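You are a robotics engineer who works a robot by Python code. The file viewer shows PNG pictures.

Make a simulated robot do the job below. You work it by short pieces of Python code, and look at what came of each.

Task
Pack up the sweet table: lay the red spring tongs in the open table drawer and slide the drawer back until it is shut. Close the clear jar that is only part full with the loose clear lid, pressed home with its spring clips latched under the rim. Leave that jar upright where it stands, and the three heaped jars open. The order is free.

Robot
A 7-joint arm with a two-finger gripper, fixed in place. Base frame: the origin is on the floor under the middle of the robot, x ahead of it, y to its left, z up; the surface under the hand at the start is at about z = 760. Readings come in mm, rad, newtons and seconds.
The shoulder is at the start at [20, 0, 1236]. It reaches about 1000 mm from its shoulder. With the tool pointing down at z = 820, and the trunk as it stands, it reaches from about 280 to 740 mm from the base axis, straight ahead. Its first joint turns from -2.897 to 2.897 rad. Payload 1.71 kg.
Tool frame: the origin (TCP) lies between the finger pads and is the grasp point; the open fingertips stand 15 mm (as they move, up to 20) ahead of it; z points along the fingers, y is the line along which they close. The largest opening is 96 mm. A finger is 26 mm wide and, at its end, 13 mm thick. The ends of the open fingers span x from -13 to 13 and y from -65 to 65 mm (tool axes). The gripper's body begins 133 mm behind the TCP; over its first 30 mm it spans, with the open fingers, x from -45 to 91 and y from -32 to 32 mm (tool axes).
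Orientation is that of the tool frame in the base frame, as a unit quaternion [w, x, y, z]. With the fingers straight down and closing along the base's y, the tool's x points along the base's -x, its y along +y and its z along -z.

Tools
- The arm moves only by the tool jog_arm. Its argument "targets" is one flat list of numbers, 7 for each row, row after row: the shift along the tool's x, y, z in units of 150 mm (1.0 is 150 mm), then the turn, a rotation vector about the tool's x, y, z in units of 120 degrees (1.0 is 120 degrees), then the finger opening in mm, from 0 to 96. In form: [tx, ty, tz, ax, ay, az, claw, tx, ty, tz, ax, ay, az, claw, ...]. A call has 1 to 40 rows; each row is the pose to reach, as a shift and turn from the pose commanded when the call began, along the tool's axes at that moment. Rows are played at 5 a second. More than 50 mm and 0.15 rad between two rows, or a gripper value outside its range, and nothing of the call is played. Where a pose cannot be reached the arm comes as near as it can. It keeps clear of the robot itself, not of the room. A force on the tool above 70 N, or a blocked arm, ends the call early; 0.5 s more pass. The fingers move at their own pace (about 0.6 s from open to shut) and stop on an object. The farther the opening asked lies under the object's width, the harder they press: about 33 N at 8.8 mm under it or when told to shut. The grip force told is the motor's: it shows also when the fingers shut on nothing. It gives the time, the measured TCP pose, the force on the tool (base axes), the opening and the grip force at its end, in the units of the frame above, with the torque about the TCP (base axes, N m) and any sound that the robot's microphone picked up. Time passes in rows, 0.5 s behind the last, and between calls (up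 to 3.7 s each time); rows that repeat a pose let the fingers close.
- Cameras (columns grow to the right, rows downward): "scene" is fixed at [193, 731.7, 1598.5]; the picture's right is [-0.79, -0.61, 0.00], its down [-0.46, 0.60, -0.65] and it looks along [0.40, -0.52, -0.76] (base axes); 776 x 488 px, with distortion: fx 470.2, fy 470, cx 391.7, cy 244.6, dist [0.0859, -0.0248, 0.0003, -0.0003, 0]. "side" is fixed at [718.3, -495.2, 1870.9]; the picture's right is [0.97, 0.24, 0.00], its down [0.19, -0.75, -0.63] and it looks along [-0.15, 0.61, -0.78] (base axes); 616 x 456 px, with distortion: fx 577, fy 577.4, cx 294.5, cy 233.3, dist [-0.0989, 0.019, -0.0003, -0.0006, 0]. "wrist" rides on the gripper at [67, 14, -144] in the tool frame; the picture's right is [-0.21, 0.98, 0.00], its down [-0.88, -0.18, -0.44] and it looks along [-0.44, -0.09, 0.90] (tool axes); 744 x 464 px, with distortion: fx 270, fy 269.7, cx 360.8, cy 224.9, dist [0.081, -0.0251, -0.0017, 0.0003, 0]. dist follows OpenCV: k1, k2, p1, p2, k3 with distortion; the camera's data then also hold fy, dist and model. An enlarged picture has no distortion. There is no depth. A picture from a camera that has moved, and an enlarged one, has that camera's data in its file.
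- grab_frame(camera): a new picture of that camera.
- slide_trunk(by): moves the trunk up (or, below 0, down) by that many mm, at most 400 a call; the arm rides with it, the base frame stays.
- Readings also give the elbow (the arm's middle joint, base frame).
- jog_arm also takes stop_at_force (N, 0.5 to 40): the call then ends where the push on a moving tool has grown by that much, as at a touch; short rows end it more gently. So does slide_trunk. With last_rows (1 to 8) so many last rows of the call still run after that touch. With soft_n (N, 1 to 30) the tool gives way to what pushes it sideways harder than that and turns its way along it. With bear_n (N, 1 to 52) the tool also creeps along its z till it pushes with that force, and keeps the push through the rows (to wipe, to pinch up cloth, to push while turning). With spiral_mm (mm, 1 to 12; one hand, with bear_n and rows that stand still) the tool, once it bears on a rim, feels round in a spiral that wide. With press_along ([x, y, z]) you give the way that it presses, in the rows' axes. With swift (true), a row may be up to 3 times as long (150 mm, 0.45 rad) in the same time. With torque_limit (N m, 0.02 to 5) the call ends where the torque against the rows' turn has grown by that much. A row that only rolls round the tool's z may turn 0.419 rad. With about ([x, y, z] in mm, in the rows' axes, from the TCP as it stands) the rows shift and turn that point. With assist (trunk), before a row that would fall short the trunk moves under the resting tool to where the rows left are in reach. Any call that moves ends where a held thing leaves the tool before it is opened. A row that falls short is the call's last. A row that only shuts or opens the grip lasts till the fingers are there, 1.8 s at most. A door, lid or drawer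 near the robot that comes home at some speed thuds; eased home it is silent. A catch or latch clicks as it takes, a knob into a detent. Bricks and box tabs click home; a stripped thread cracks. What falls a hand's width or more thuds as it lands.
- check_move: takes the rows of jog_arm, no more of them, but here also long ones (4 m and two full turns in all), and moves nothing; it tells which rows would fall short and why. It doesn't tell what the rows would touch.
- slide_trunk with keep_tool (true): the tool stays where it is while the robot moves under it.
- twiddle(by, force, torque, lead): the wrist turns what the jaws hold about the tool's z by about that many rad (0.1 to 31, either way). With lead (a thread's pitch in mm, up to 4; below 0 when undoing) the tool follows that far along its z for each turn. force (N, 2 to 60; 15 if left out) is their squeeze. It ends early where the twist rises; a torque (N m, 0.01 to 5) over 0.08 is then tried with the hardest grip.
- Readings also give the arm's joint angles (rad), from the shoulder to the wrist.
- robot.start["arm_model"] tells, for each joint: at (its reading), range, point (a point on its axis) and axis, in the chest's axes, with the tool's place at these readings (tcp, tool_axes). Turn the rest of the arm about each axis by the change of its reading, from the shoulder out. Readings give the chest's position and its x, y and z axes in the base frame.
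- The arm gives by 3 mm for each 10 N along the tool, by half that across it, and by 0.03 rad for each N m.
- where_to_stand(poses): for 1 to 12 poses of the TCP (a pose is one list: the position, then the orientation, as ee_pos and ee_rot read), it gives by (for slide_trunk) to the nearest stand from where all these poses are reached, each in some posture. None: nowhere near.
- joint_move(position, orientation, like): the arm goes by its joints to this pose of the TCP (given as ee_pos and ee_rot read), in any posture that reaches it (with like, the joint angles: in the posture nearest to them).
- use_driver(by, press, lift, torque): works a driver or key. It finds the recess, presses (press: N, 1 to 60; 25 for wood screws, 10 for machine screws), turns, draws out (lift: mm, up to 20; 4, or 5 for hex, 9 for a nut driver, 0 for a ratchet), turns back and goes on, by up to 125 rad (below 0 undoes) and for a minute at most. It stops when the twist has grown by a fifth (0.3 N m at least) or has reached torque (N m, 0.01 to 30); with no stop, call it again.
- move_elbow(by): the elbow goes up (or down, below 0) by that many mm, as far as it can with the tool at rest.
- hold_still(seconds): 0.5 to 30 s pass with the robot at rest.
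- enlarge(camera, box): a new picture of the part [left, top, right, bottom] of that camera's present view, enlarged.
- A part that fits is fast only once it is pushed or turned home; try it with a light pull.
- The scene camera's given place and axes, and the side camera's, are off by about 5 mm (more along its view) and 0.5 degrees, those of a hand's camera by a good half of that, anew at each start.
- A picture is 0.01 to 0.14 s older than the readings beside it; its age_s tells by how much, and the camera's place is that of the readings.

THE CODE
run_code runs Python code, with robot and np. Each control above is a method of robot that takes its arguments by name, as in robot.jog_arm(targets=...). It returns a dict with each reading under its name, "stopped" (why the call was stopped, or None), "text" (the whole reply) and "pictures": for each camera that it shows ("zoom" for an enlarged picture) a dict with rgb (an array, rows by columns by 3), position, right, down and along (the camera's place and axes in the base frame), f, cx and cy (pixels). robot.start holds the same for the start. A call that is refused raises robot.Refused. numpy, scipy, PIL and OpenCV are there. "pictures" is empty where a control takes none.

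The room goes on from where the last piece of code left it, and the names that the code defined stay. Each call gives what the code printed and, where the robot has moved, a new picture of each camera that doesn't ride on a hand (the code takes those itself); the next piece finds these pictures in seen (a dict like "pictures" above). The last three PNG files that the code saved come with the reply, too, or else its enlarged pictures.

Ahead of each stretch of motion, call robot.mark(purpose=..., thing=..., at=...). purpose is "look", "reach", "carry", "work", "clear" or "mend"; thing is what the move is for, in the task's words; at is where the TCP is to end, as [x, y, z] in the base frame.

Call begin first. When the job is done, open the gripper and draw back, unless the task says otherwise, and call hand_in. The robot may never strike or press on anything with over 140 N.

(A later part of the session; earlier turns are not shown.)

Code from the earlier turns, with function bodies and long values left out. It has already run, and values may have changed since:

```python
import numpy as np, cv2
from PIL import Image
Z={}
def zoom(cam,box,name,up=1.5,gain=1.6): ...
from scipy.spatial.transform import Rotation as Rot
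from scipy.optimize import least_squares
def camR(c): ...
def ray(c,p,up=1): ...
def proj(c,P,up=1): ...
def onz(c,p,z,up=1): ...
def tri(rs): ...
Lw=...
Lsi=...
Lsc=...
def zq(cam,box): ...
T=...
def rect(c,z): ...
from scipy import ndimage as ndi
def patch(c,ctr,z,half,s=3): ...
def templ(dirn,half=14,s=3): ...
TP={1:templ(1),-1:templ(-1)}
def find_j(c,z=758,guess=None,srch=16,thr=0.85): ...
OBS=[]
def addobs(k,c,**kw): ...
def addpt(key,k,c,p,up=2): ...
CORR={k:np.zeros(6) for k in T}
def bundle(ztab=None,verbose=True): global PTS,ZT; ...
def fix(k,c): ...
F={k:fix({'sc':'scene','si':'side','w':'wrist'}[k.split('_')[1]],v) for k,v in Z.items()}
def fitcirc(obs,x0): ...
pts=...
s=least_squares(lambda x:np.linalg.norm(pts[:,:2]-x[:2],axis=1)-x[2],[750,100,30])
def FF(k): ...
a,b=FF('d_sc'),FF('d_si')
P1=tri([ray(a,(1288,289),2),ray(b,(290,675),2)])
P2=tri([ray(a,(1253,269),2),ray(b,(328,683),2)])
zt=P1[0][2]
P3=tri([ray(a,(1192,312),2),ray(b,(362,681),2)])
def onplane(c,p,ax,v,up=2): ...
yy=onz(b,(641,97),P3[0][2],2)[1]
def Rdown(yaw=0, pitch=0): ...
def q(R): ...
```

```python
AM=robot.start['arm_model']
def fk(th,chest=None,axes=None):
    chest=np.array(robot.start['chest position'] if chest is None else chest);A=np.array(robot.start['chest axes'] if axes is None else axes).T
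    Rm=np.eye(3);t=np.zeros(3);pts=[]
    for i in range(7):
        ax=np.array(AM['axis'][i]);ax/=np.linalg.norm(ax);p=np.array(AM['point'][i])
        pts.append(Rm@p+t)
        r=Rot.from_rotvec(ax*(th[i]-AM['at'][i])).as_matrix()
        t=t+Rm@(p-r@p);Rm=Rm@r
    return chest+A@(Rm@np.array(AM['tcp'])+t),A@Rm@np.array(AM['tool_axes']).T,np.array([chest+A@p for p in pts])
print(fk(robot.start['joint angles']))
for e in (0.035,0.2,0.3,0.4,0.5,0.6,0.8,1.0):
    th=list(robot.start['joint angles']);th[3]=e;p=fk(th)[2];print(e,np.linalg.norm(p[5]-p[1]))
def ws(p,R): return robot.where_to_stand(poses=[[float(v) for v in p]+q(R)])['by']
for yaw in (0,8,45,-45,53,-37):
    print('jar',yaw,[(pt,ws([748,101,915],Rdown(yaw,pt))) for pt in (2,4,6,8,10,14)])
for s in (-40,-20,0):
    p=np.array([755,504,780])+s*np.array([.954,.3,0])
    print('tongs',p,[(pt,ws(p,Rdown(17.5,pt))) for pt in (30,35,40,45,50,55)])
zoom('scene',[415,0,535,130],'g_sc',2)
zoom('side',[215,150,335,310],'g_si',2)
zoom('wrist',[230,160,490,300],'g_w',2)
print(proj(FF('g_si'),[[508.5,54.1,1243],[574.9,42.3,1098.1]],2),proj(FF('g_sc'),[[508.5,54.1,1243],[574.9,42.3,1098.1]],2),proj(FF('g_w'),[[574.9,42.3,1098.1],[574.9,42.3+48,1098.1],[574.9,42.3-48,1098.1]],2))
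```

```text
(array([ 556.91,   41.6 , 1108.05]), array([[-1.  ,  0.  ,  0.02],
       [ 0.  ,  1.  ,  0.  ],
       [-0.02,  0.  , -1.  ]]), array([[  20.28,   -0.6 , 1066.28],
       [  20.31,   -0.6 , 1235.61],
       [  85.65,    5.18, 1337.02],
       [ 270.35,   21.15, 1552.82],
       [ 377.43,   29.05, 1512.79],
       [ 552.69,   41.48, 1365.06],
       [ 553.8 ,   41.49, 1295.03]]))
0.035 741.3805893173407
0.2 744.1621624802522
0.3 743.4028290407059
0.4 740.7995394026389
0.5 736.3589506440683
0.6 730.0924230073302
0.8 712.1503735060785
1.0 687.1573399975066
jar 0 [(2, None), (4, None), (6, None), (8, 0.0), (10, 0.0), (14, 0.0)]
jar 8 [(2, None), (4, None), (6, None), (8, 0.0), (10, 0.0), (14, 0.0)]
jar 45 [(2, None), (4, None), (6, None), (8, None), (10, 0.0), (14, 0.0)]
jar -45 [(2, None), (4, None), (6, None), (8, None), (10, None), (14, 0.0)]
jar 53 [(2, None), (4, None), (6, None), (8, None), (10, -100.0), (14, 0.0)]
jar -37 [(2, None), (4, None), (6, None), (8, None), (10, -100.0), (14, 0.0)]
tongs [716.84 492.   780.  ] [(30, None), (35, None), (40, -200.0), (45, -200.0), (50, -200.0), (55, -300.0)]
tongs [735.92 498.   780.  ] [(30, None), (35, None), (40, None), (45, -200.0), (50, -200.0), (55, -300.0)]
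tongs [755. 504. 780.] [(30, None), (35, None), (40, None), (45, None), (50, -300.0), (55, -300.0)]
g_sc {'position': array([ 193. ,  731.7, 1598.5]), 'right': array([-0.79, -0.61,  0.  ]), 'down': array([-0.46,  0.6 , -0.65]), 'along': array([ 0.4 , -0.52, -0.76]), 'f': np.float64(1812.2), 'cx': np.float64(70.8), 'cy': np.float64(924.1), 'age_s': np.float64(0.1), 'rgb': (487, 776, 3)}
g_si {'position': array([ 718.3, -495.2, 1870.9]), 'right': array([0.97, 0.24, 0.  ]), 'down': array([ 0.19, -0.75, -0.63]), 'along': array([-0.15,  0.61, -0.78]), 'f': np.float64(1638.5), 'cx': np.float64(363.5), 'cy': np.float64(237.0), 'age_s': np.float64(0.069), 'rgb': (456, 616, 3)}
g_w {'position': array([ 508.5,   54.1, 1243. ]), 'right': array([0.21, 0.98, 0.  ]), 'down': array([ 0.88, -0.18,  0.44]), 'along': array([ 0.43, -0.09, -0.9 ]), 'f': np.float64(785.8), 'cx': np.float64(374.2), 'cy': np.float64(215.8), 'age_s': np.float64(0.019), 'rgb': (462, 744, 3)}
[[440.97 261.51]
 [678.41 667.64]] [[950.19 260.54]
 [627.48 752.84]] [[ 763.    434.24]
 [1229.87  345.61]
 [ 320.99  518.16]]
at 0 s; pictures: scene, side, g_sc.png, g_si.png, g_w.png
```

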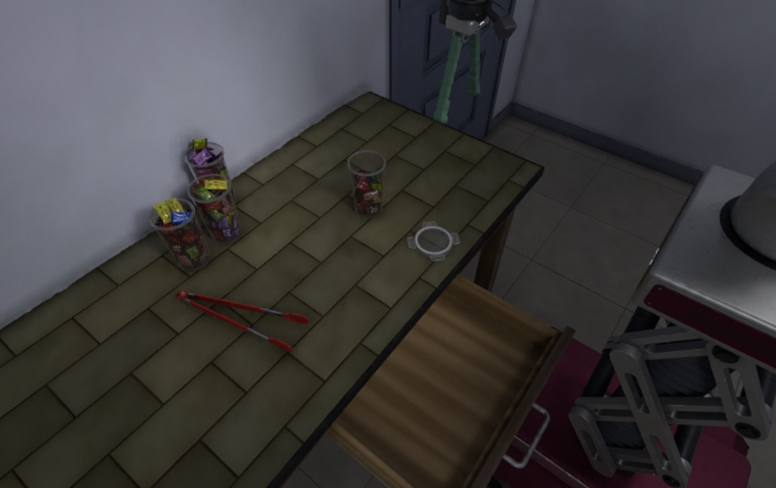

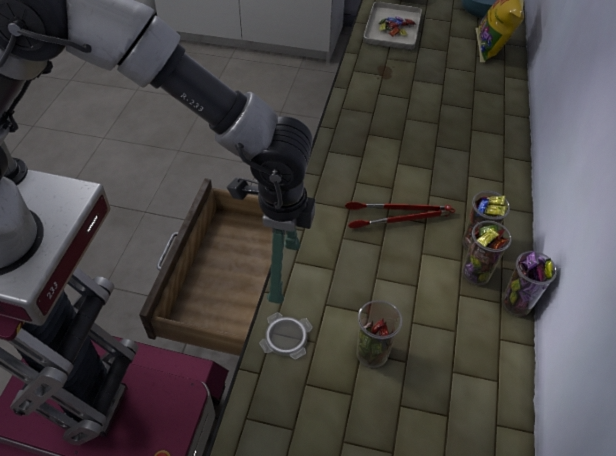

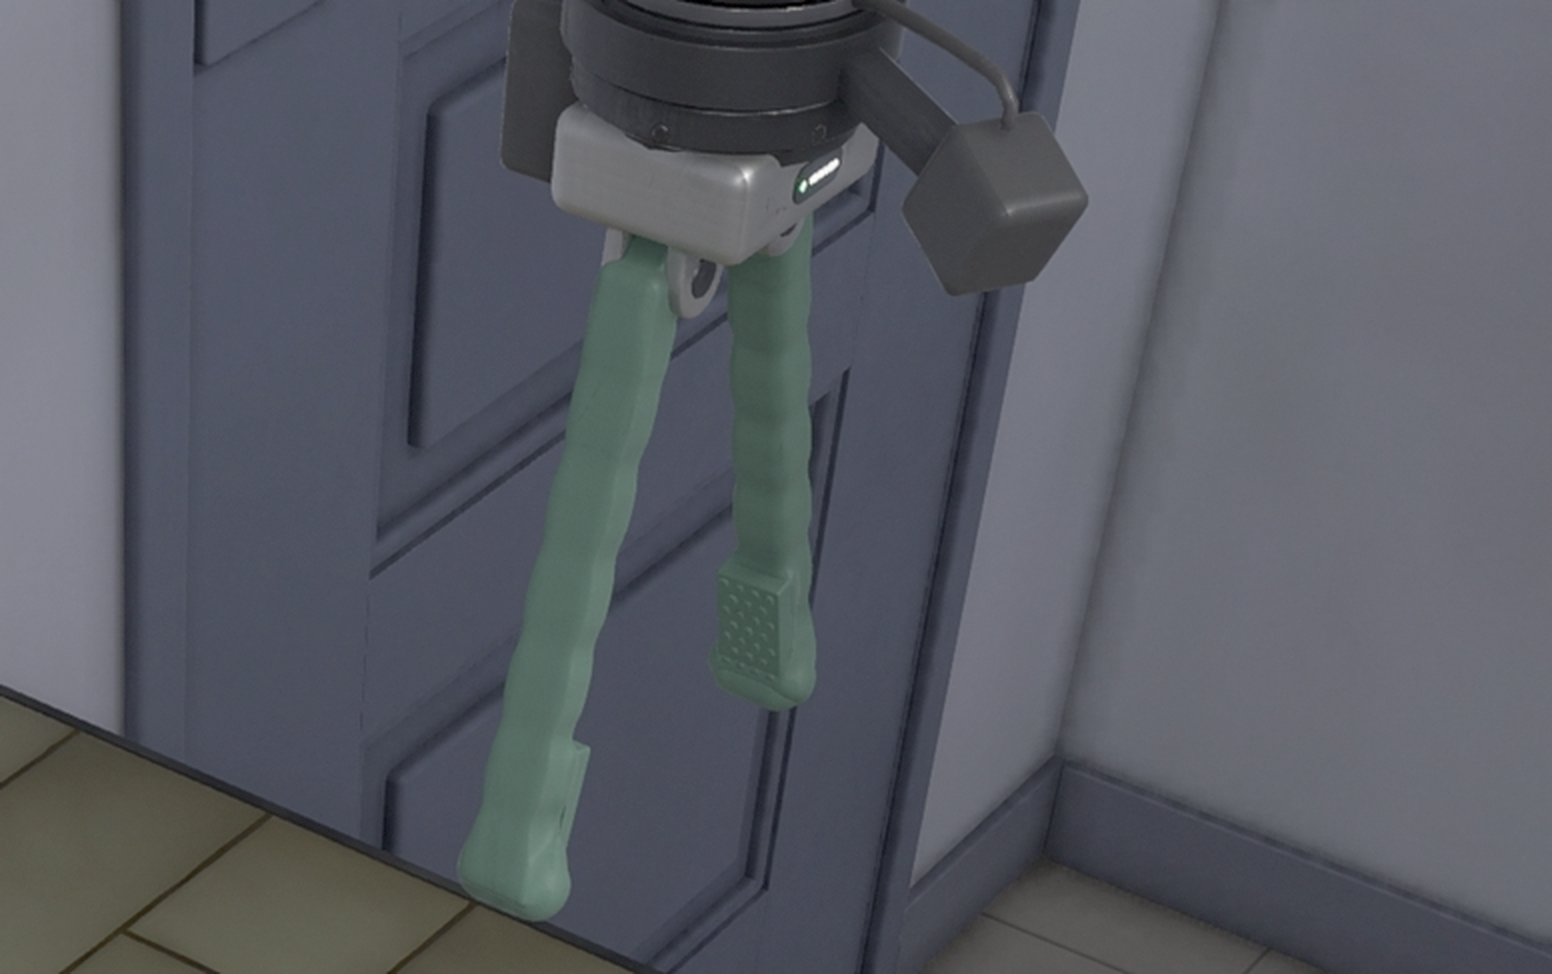

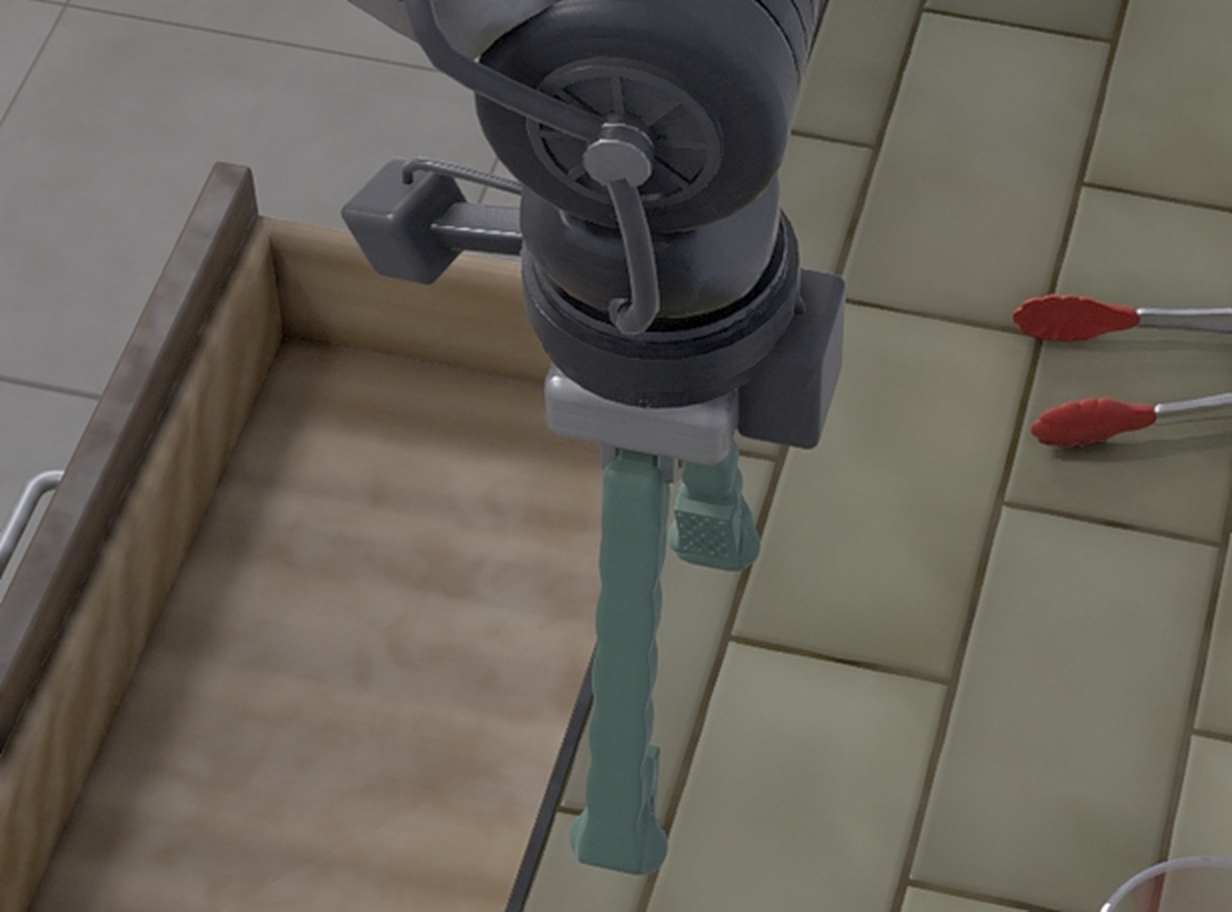

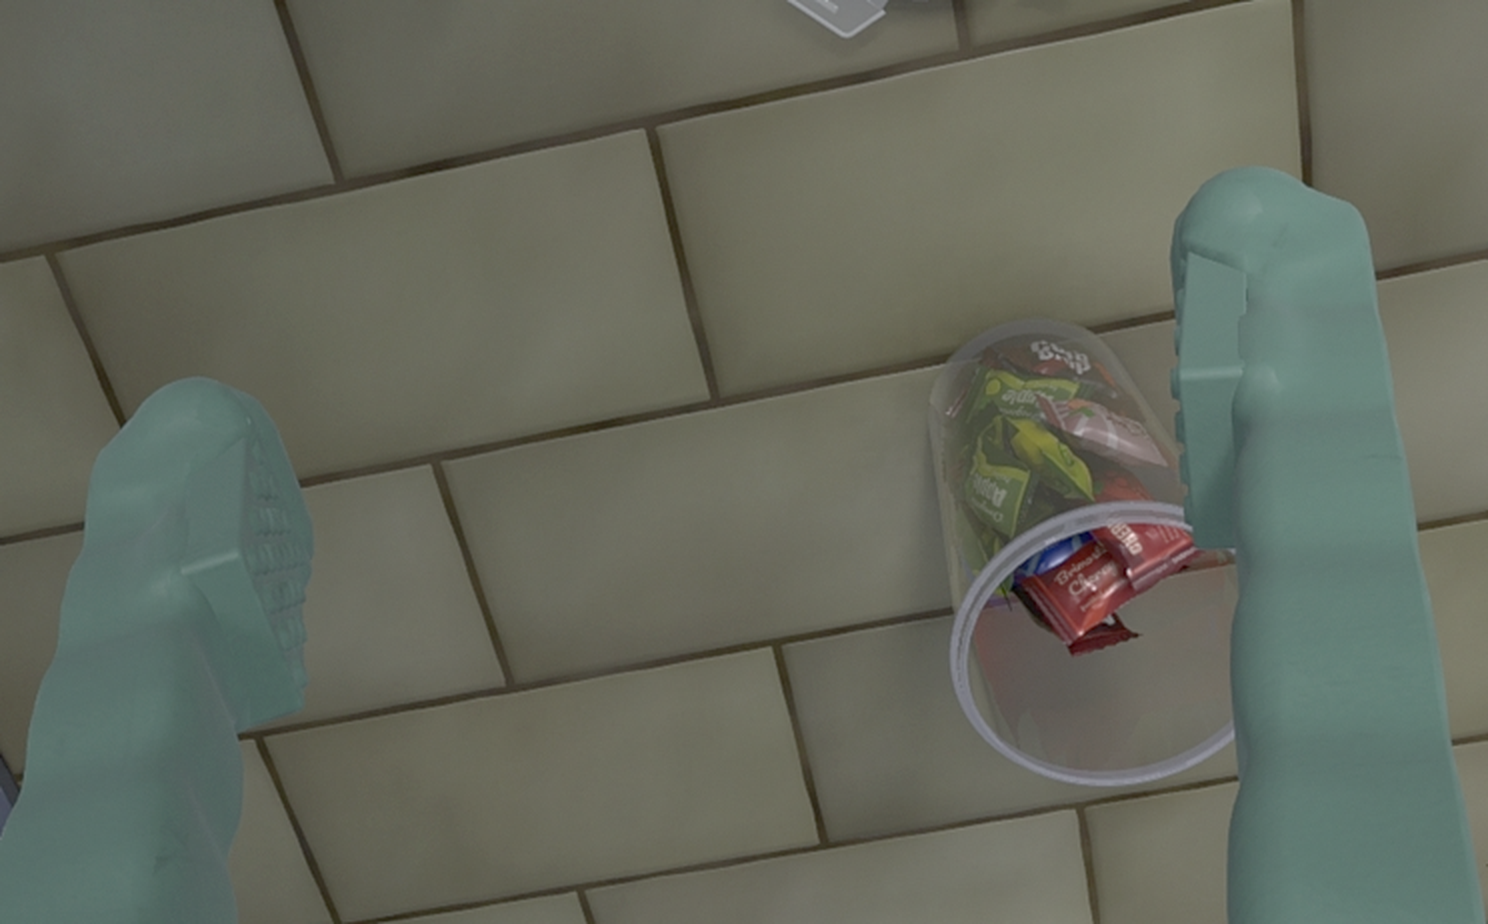

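```python
def poseof(r):
    w,x,y,z=r['ee_rot'];return np.array(r['ee_pos'],float),Rot.from_quat([x,y,z,w])
p0,R0=poseof(robot.start)
def tl(P): return R0.inv().apply(P-p0)
gw,gs,gi=FF('g_w'),FF('g_sc'),FF('g_si')
for a_,b_ in (((1183,372),(676,510)),((1197,547),(727,517)),((1190,253),(678,553))):
    P,e=tri([ray(gw,a_,2),ray(gi,b_,2)]);print('+y',tl(P),e)
for a_,b_ in (((240,553),(779,582)),((302,705),(720,567)),((248,420),(779,680))):
    P,e=tri([ray(gw,a_,2),ray(gs,b_,2)]);print('-y',tl(P),e)
print('pivot',tl(onplane(gs,(703,272),0,574.9-10)))
zoom('scene',[430,72,490,125],'f_sc',2)
zoom('side',[262,222,312,308],'f_si',2);
```

```text
+y [ 10.39  38.14 -24.65] [0.01 0.01]
+y [ -5.34  37.32 -27.19] [0.04 0.04]
+y [10.64 44.46  2.61] [1.31 1.31]
-y [ 11.81 -43.74 -28.81] [0.34 0.34]
-y [ -5.63 -45.07 -26.26] [0.14 0.14]
-y [ 11.56 -52.24   1.63] [0.4 0.4]
pivot [  10.25   10.38 -125.06]
f_sc {'position': array([ 193. ,  731.7, 1598.5]), 'right': array([-0.79, -0.61,  0.  ]), 'down': array([-0.46,  0.6 , -0.65]), 'along': array([ 0.4 , -0.52, -0.76]), 'f': np.float64(4401.8), 'cx': np.float64(-245.7), 'cy': np.float64(1598.3), 'age_s': np.float64(0.1), 'rgb': (487, 776, 3)}
f_si {'position': array([ 718.3, -495.2, 1870.9]), 'right': array([0.97, 0.24, 0.  ]), 'down': array([ 0.19, -0.75, -0.63]), 'along': array([-0.15,  0.61, -0.78]), 'f': np.float64(3054.0), 'cx': np.float64(347.6), 'cy': np.float64(59.6), 'age_s': np.float64(0.069), 'rgb': (456, 616, 3)}
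at 0 s; pictures: f_sc.png, f_si.png
```

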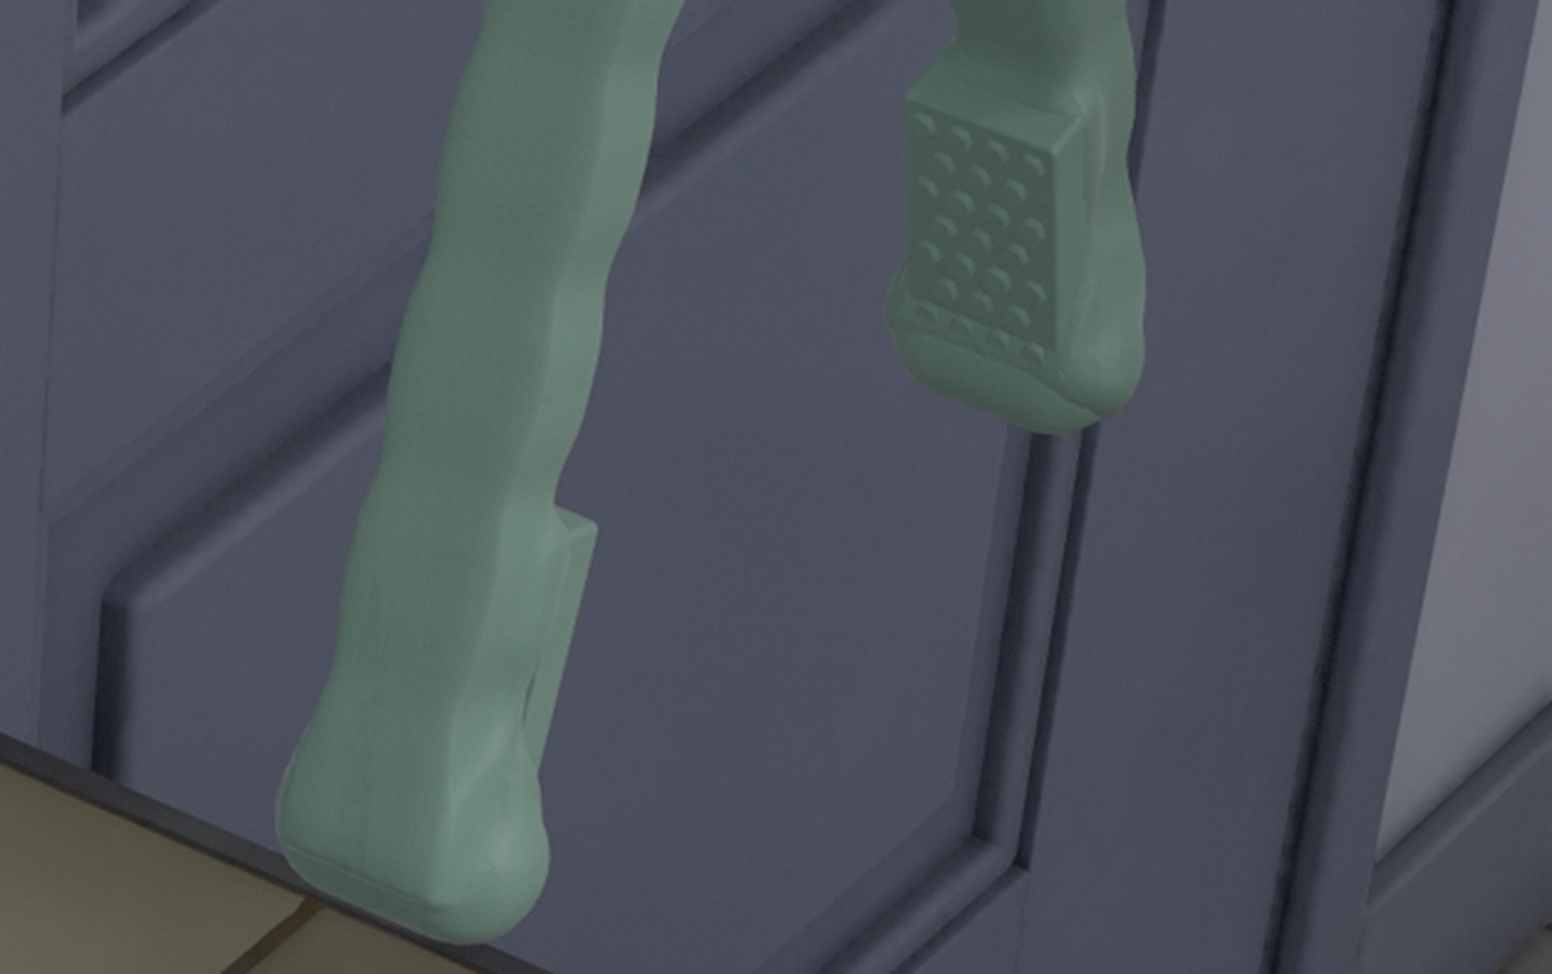

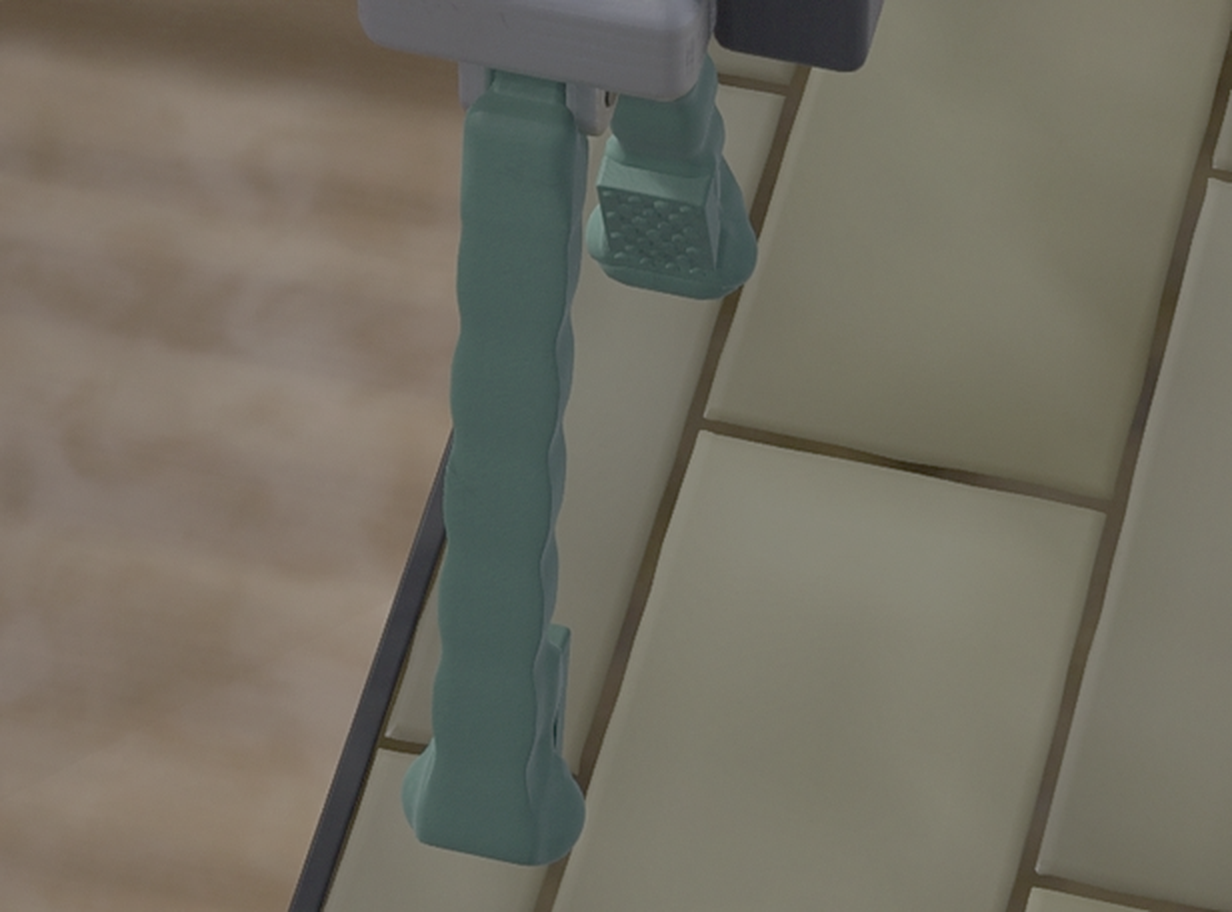

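```python
zoom('scene',[520,150,776,487],'b_sc',2)
zoom('side',[0,130,240,455],'b_si',2);
```

```text
b_sc {'position': array([ 193. ,  731.7, 1598.5]), 'right': array([-0.79, -0.61,  0.  ]), 'down': array([-0.46,  0.6 , -0.65]), 'along': array([ 0.4 , -0.52, -0.76]), 'f': np.float64(693.9), 'cx': np.float64(208.2), 'cy': np.float64(138.3), 'age_s': np.float64(0.1), 'rgb': (487, 776, 3)}
b_si {'position': array([ 718.3, -495.2, 1870.9]), 'right': array([0.97, 0.24, 0.  ]), 'down': array([ 0.19, -0.75, -0.63]), 'along': array([-0.15,  0.61, -0.78]), 'f': np.float64(780.4), 'cx': np.float64(460.8), 'cy': np.float64(143.5), 'age_s': np.float64(0.069), 'rgb': (456, 616, 3)}
at 0 s; pictures: b_sc.png, b_si.png
```

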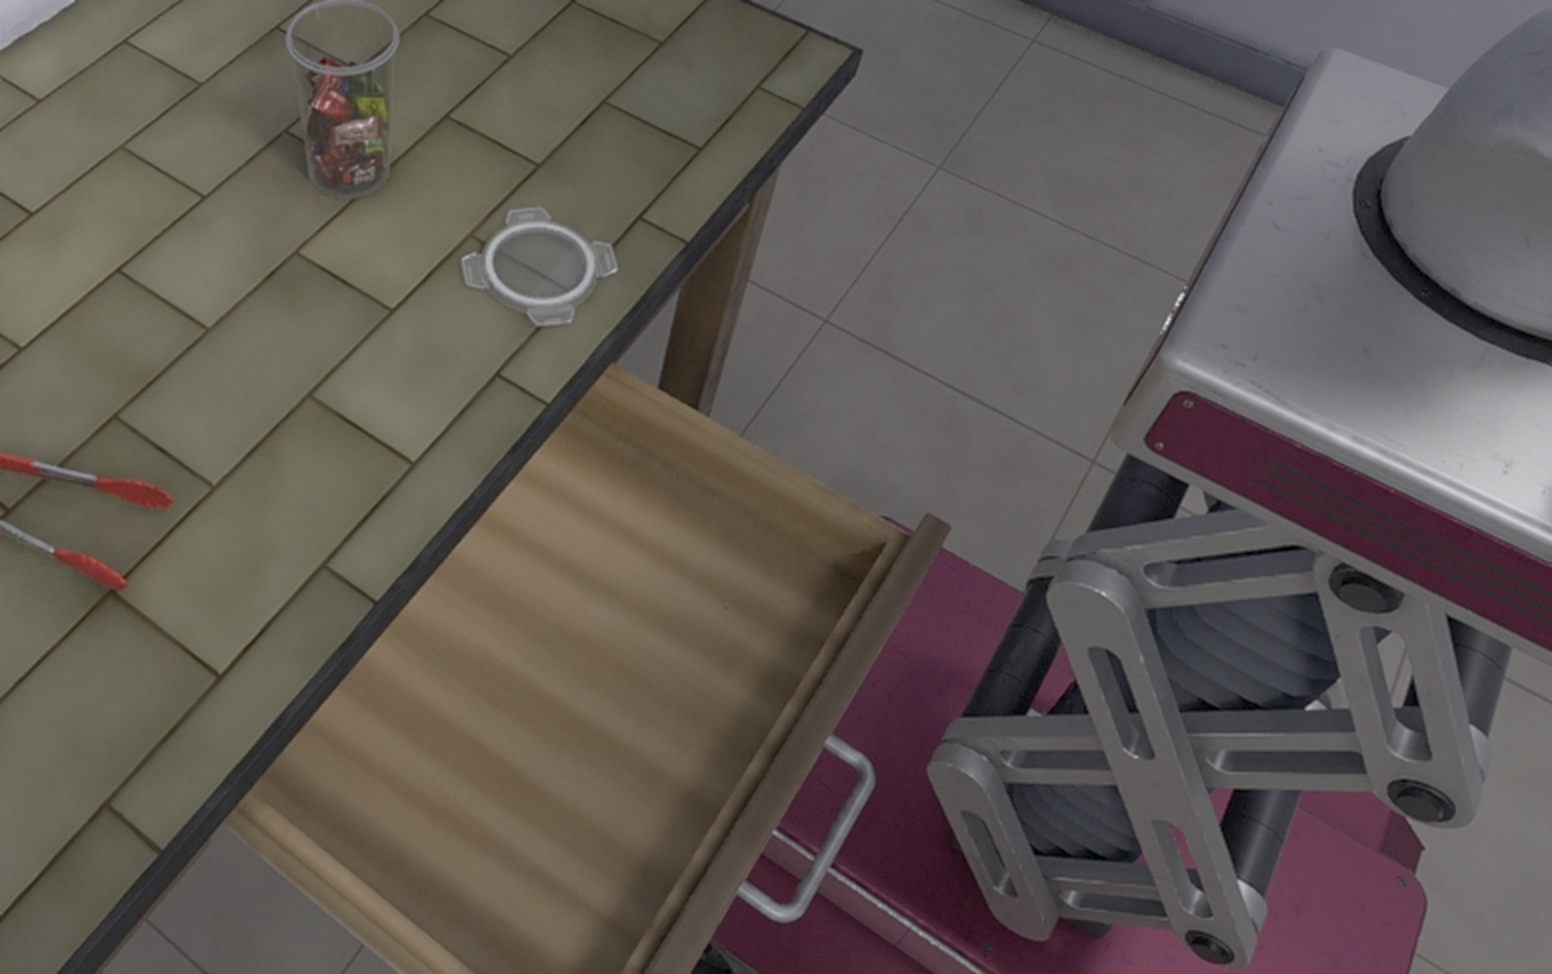

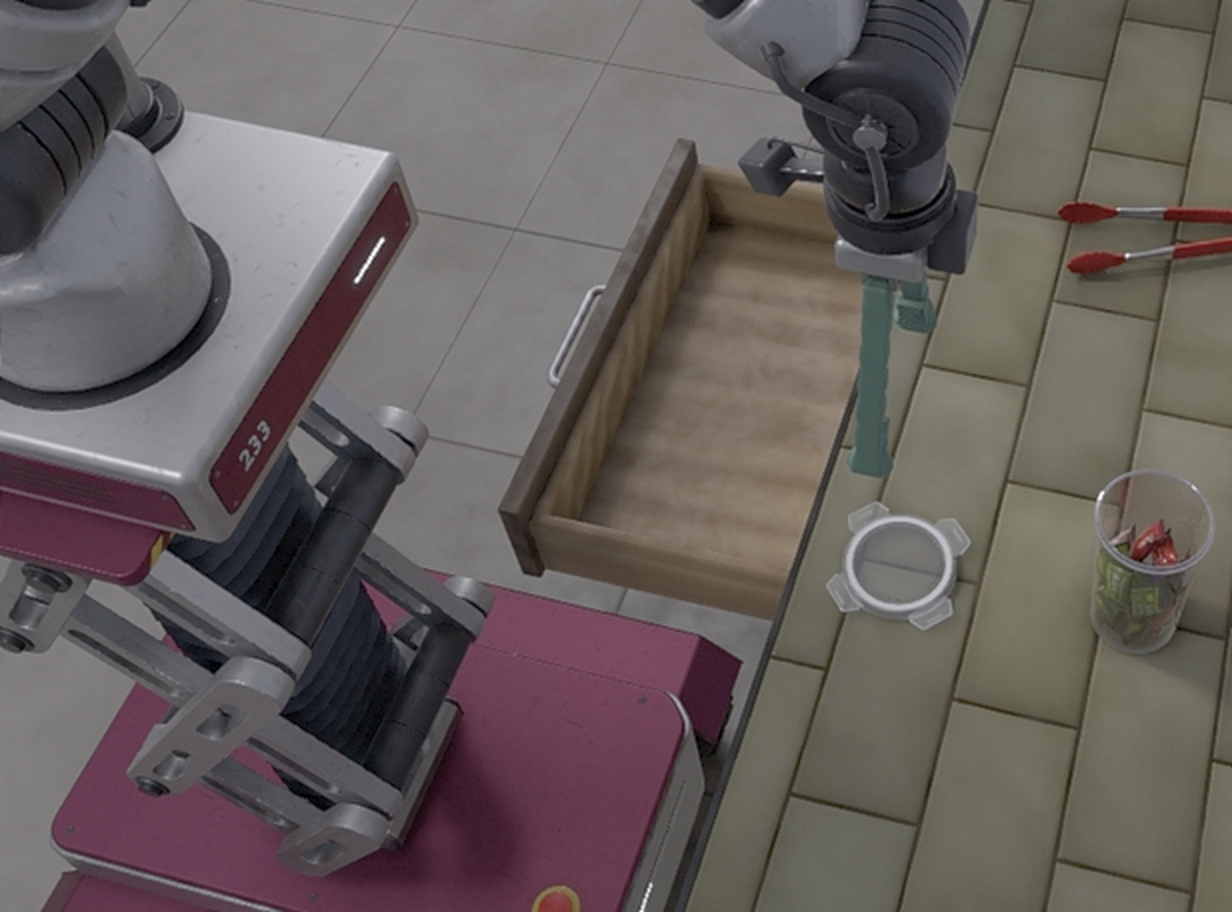

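```python
a,b=FF('b_sc'),FF('b_si')
print('deck +y top',tri([ray(a,(1168,352),2),ray(b,(392,153),2)]))
print('deck +y bot',tri([ray(a,(1115,440),2),ray(b,(416,220),2)]))
print('deck -y top',tri([ray(a,(1327,50),2),ray(b,(188,480),2)]))
print('knee1',tri([ray(a,(1092,590),2),ray(b,(398,432),2)]))
print('knee2',tri([ray(a,(965,772),2),ray(b,(468,598),2)]))
for p in ((1365,590),(1420,802),(1208,945)): print(onplane(a,p,1,125))
```

```text
deck +y top (array([ 159.47,  177.15, 1058.71]), array([1.46, 1.46]))
deck +y bot (array([157.46, 177.3 , 984.95]), array([0.62, 0.62]))
deck -y top (array([ 160.06, -108.73, 1055.67]), array([0.24, 0.24]))
knee1 (array([114.01, 112.22, 773.78]), array([0.03, 0.03]))
knee2 (array([105.61, 112.38, 475.07]), array([0.31, 0.31]))
[ 11.71 125.   911.56]
[-89.88 125.   767.37]
[-92.34 125.   475.05]
at 0 s; pictures: none, as the robot has not moved
```

```python
from scipy.spatial.transform import Slerp
LAST=robot.start
def rep(r):
    global LAST;LAST=r
    print({k:r[k] for k in r if k not in('pictures','text','chest axes')})
    t=[l for l in r['text'].split('\n') if l.split(':')[0] not in r]
    print('TEXT',t);return r
def torows(poses,base=None):
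    p0,R0=poseof(LAST) if base is None else base
    rows=[]
    for p,R,g in poses:
        rows+=list(R0.inv().apply(np.array(p,float)-p0)/150)+list((R0.inv()*R).as_rotvec()/np.radians(120))+[g]
    return [float(v) for v in rows]
def path(wps,g0,v=40,w=0.125,blend=1.5,start=None,ease=2.0):
    """wps: (pos,Rot,grip). rounded corners, eased ends"""
    p0,R0=poseof(LAST) if start is None else start
    P=np.array([p0]+[x[0] for x in wps],float);Rs=Rot.concatenate([R0]+[x[1] for x in wps]);G=np.array([g0]+[x[2] for x in wps],float)
    d=np.maximum(np.maximum(np.linalg.norm(np.diff(P,axis=0),axis=1)/v,(Rs[:-1].inv()*Rs[1:]).magnitude()/w),1e-3)
    t=np.r_[0,np.cumsum(d)];dt=0.02
    tt=np.arange(-ease,t[-1]+ease+dt,dt);tc=np.clip(tt,0,t[-1])
    Q=Slerp(t,Rs)(tc).as_quat()
    for i in range(1,len(Q)):
        if Q[i]@Q[i-1]<0: Q[i]*=-1
    A=np.c_[np.array([np.interp(tc,t,P[:,i]) for i in range(3)]).T,Q,np.interp(tc,t,G)]
    A=ndi.uniform_filter1d(A,int(ease/dt)|1,axis=0,mode='nearest')
    n=int(np.ceil(t[-1]+ease));ts=np.linspace(-ease/2,t[-1]+ease/2+dt,n+1)[1:]
    B=np.array([np.interp(ts,tt,A[:,i]) for i in range(8)]).T
    return [(b[:3],Rot.from_quat(b[3:7]),float(np.clip(round(b[7],2),0,96))) for b in B]
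def go(poses,base=None,**kw): return rep(robot.jog_arm(targets=torows(poses,base),**kw))
def chk(poses): print(len(poses),robot.check_move(targets=torows(poses))['text'])
def wcal(boxes=([0,0,300,187],[222,0,522,187],[444,0,744,187],[0,140,300,327],[222,140,522,327],[444,140,744,327],[0,277,300,464],[444,277,744,464],[222,277,522,464]),maxd=650):
    n=0;g={k:v[:2] for k,v in PTS.items() if isinstance(k,tuple)}
    for b in boxes:
        c=zq('wrist',list(b));cf=fix('wrist',c)
        for key,d in find_j(cf,z=ZT,guess=g,srch=9,thr=0.85).items():
            if key in PTS and key[0]<5 and np.linalg.norm(PTS[key]-cf['position'])<maxd and abs((camR(cf)@d)[2])>0.3:
                OBS.append(('wrist',np.array(c['position'],float),camR(c),key,d));n+=1
    print('added',n)
def show(cam='wrist',name='w',up=2):
    c=robot.grab_frame(camera=cam)['pictures'][cam];Z[name]=c
    im=np.clip(255*(c['rgb']/255.)**(1/1.5),0,255).astype(np.uint8);h,w=im.shape[:2]
    Image.fromarray(im).resize((w*up,h*up),Image.LANCZOS).save(name+'.png')
ut=np.array([np.cos(np.radians(17.57)),np.sin(np.radians(17.57)),0])
Gt=np.array([869.7,540,786.5])-148*ut;Rt=Rdown(17.57,46)
print(Gt,robot.where_to_stand(poses=[list(Gt)+q(Rt),list(Gt+[-10,-3,60])+q(Rt),[360,325,650]+q(Rdown(80,46)),[150,315,675]+q(Rdown(0,0)),[450,315,675]+q(Rdown(0,20))])['by'])
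robot.mark(purpose='reach',thing='red spring tongs',at=[float(v) for v in Gt])
rep(robot.slide_trunk(by=-200))
wcal();bundle()
pre=Gt-35*ut+[0,0,55]
chk(path([(np.array([610,300,890]),Rdown(12,28),85),(pre,Rt,80),(Gt,Rt,80)],96))
```

```text
[728.6  495.32 786.5 ] -200.0
{'stopped': None, 'time_s': 3.0, 'ee_pos': [572.9, 42.7, 898.7], 'ee_rot': [-0.001, 0.0, 1.0, 0.0], 'force': [0.4, 0.1, -0.9], 'moment': [0.01, 0.0, 0.01], 'gripper_width': 96.3, 'grasp_force': 0.0, 'joint angles': [-0.087, 0.579, -0.012, 1.688, 0.009, 0.86, 0.072], 'elbow': [272.3, 21.3, 1350.6], 'trunk travel left (down, up)': [-115.0, 271.0], 'chest position': [16.5, -0.1, 1036.3]}
TEXT []
added 29
scene [-2.61 -3.84 11.24] [-0.13  0.12 -0.25] rms 0.19 74
side [  1.8    2.03 -11.23] [ 0.25  0.08 -0.22] rms 0.18 54
wrist [ 1.11 -2.73 -3.36] [ 0.32 -0.02  0.02] rms 0.29 84
ZT 760.4611655774152 sd [1.54 1.72 2.29 2.26]
16 every row is in reach
at 3 s; pictures: scene, side, 112_zoom.png, 113_zoom.png, 114_zoom.png
```

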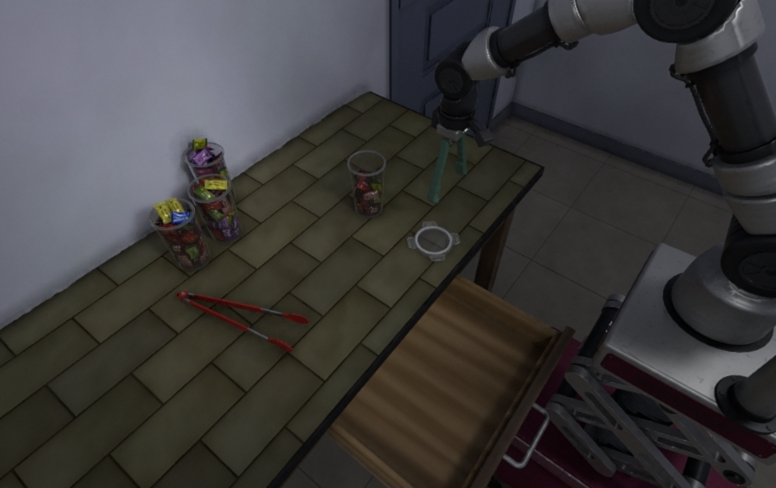

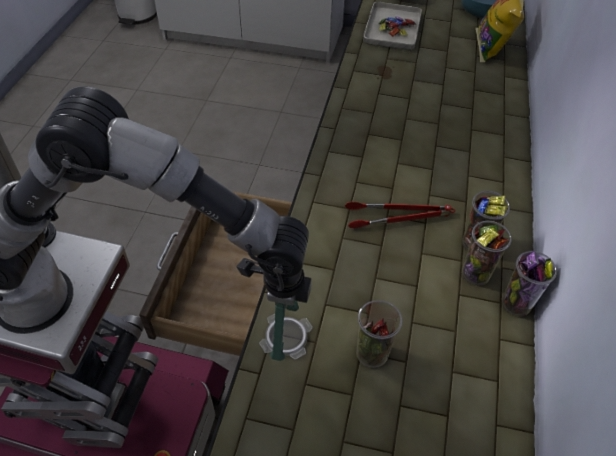

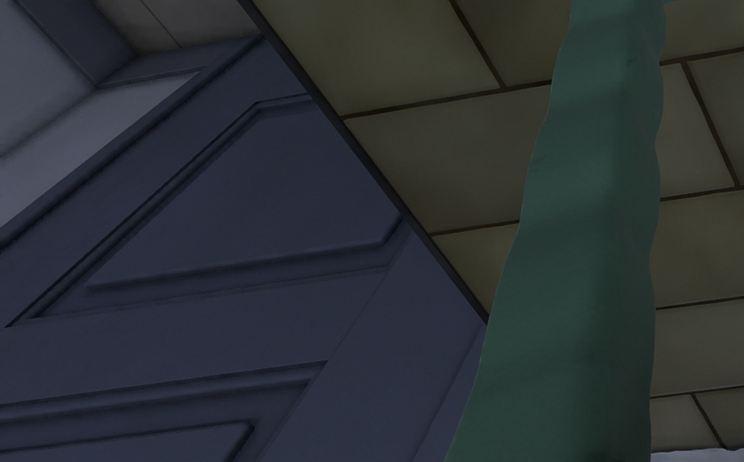

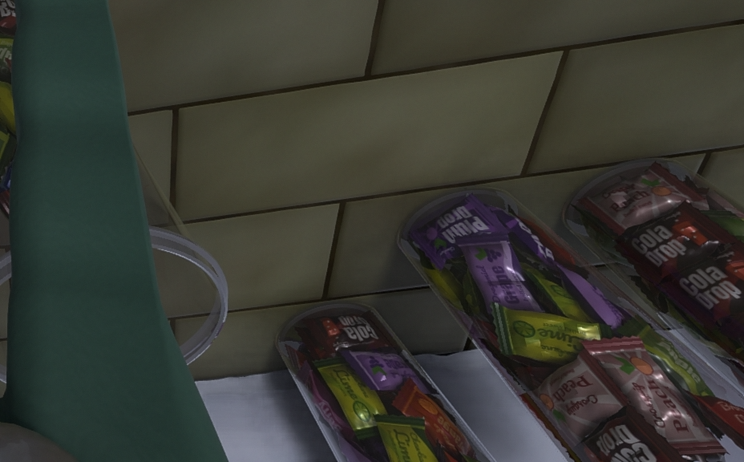

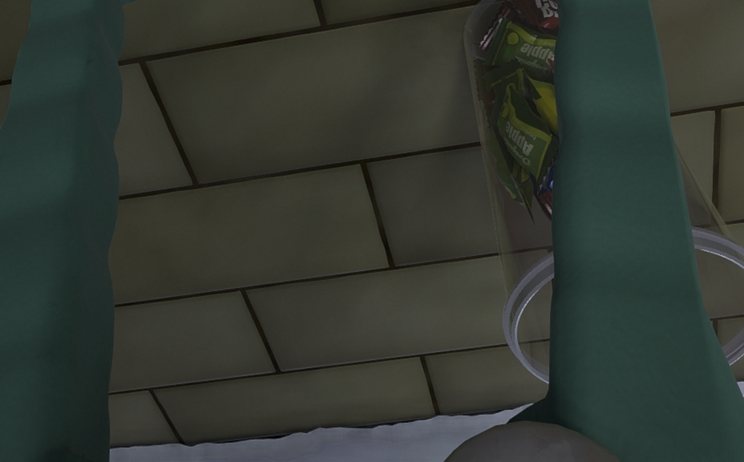

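```python
zoom('wrist',[335,72,500,185],'lid2_w',2)
go(path([(np.array([610,300,890]),Rdown(12,28),85),(pre,Rt,80)],96))
wcal();bundle();show()
zoom('wrist',[230,110,490,310],'t2_w',2);
```

```text
lid2_w {'position': array([ 507.6,   54.8, 1043.6]), 'right': array([ 0.21,  0.98, -0.  ]), 'down': array([ 0.88, -0.19,  0.44]), 'along': array([ 0.43, -0.09, -0.9 ]), 'f': np.float64(1131.2), 'cx': np.float64(140.4), 'cy': np.float64(625.2), 'age_s': np.float64(0.042), 'rgb': (462, 744, 3)}
{'stopped': None, 'time_s': 6.9, 'ee_pos': [697.1, 483.9, 843.7], 'ee_rot': [0.387, -0.139, 0.909, 0.062], 'force': [-0.2, -1.0, 0.2], 'moment': [0.02, -0.03, 0.01], 'gripper_width': 79.8, 'grasp_force': 0.0, 'joint angles': [-0.96, 1.059, -0.45, 1.257, -0.126, 0.141, 0.689], 'elbow': [245.9, 294.0, 1205.5], "joints allow a turn about the tool's z of": [3.316, -4.538], 'trunk travel left (down, up)': [-115.0, 271.0], 'chest position': [16.3, -0.1, 1036.3]}
TEXT []
added 10
scene [-3.98 -3.11 15.43] [-0.11  0.22 -0.12] rms 0.19 74
side [ 1.01  4.13 -8.73] [ 0.24  0.15 -0.08] rms 0.18 54
wrist [ 0.68 -3.39 -0.98] [ 0.32 -0.12  0.16] rms 0.31 94
ZT 758.5065462048601 sd [1.45 0.9  0.4  0.8 ]
t2_w {'position': array([549.1, 450.5, 896.4]), 'right': array([-0.16,  0.98,  0.15]), 'down': array([ 0.33, -0.09,  0.94]), 'along': array([ 0.93,  0.2 , -0.31]), 'f': np.float64(630.1), 'cx': np.float64(373.8), 'cy': np.float64(264.1), 'age_s': np.float64(0.029), 'rgb': (462, 744, 3)}
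at 7 s; pictures: scene, side, lid2_w.png, w.png, t2_w.png
```

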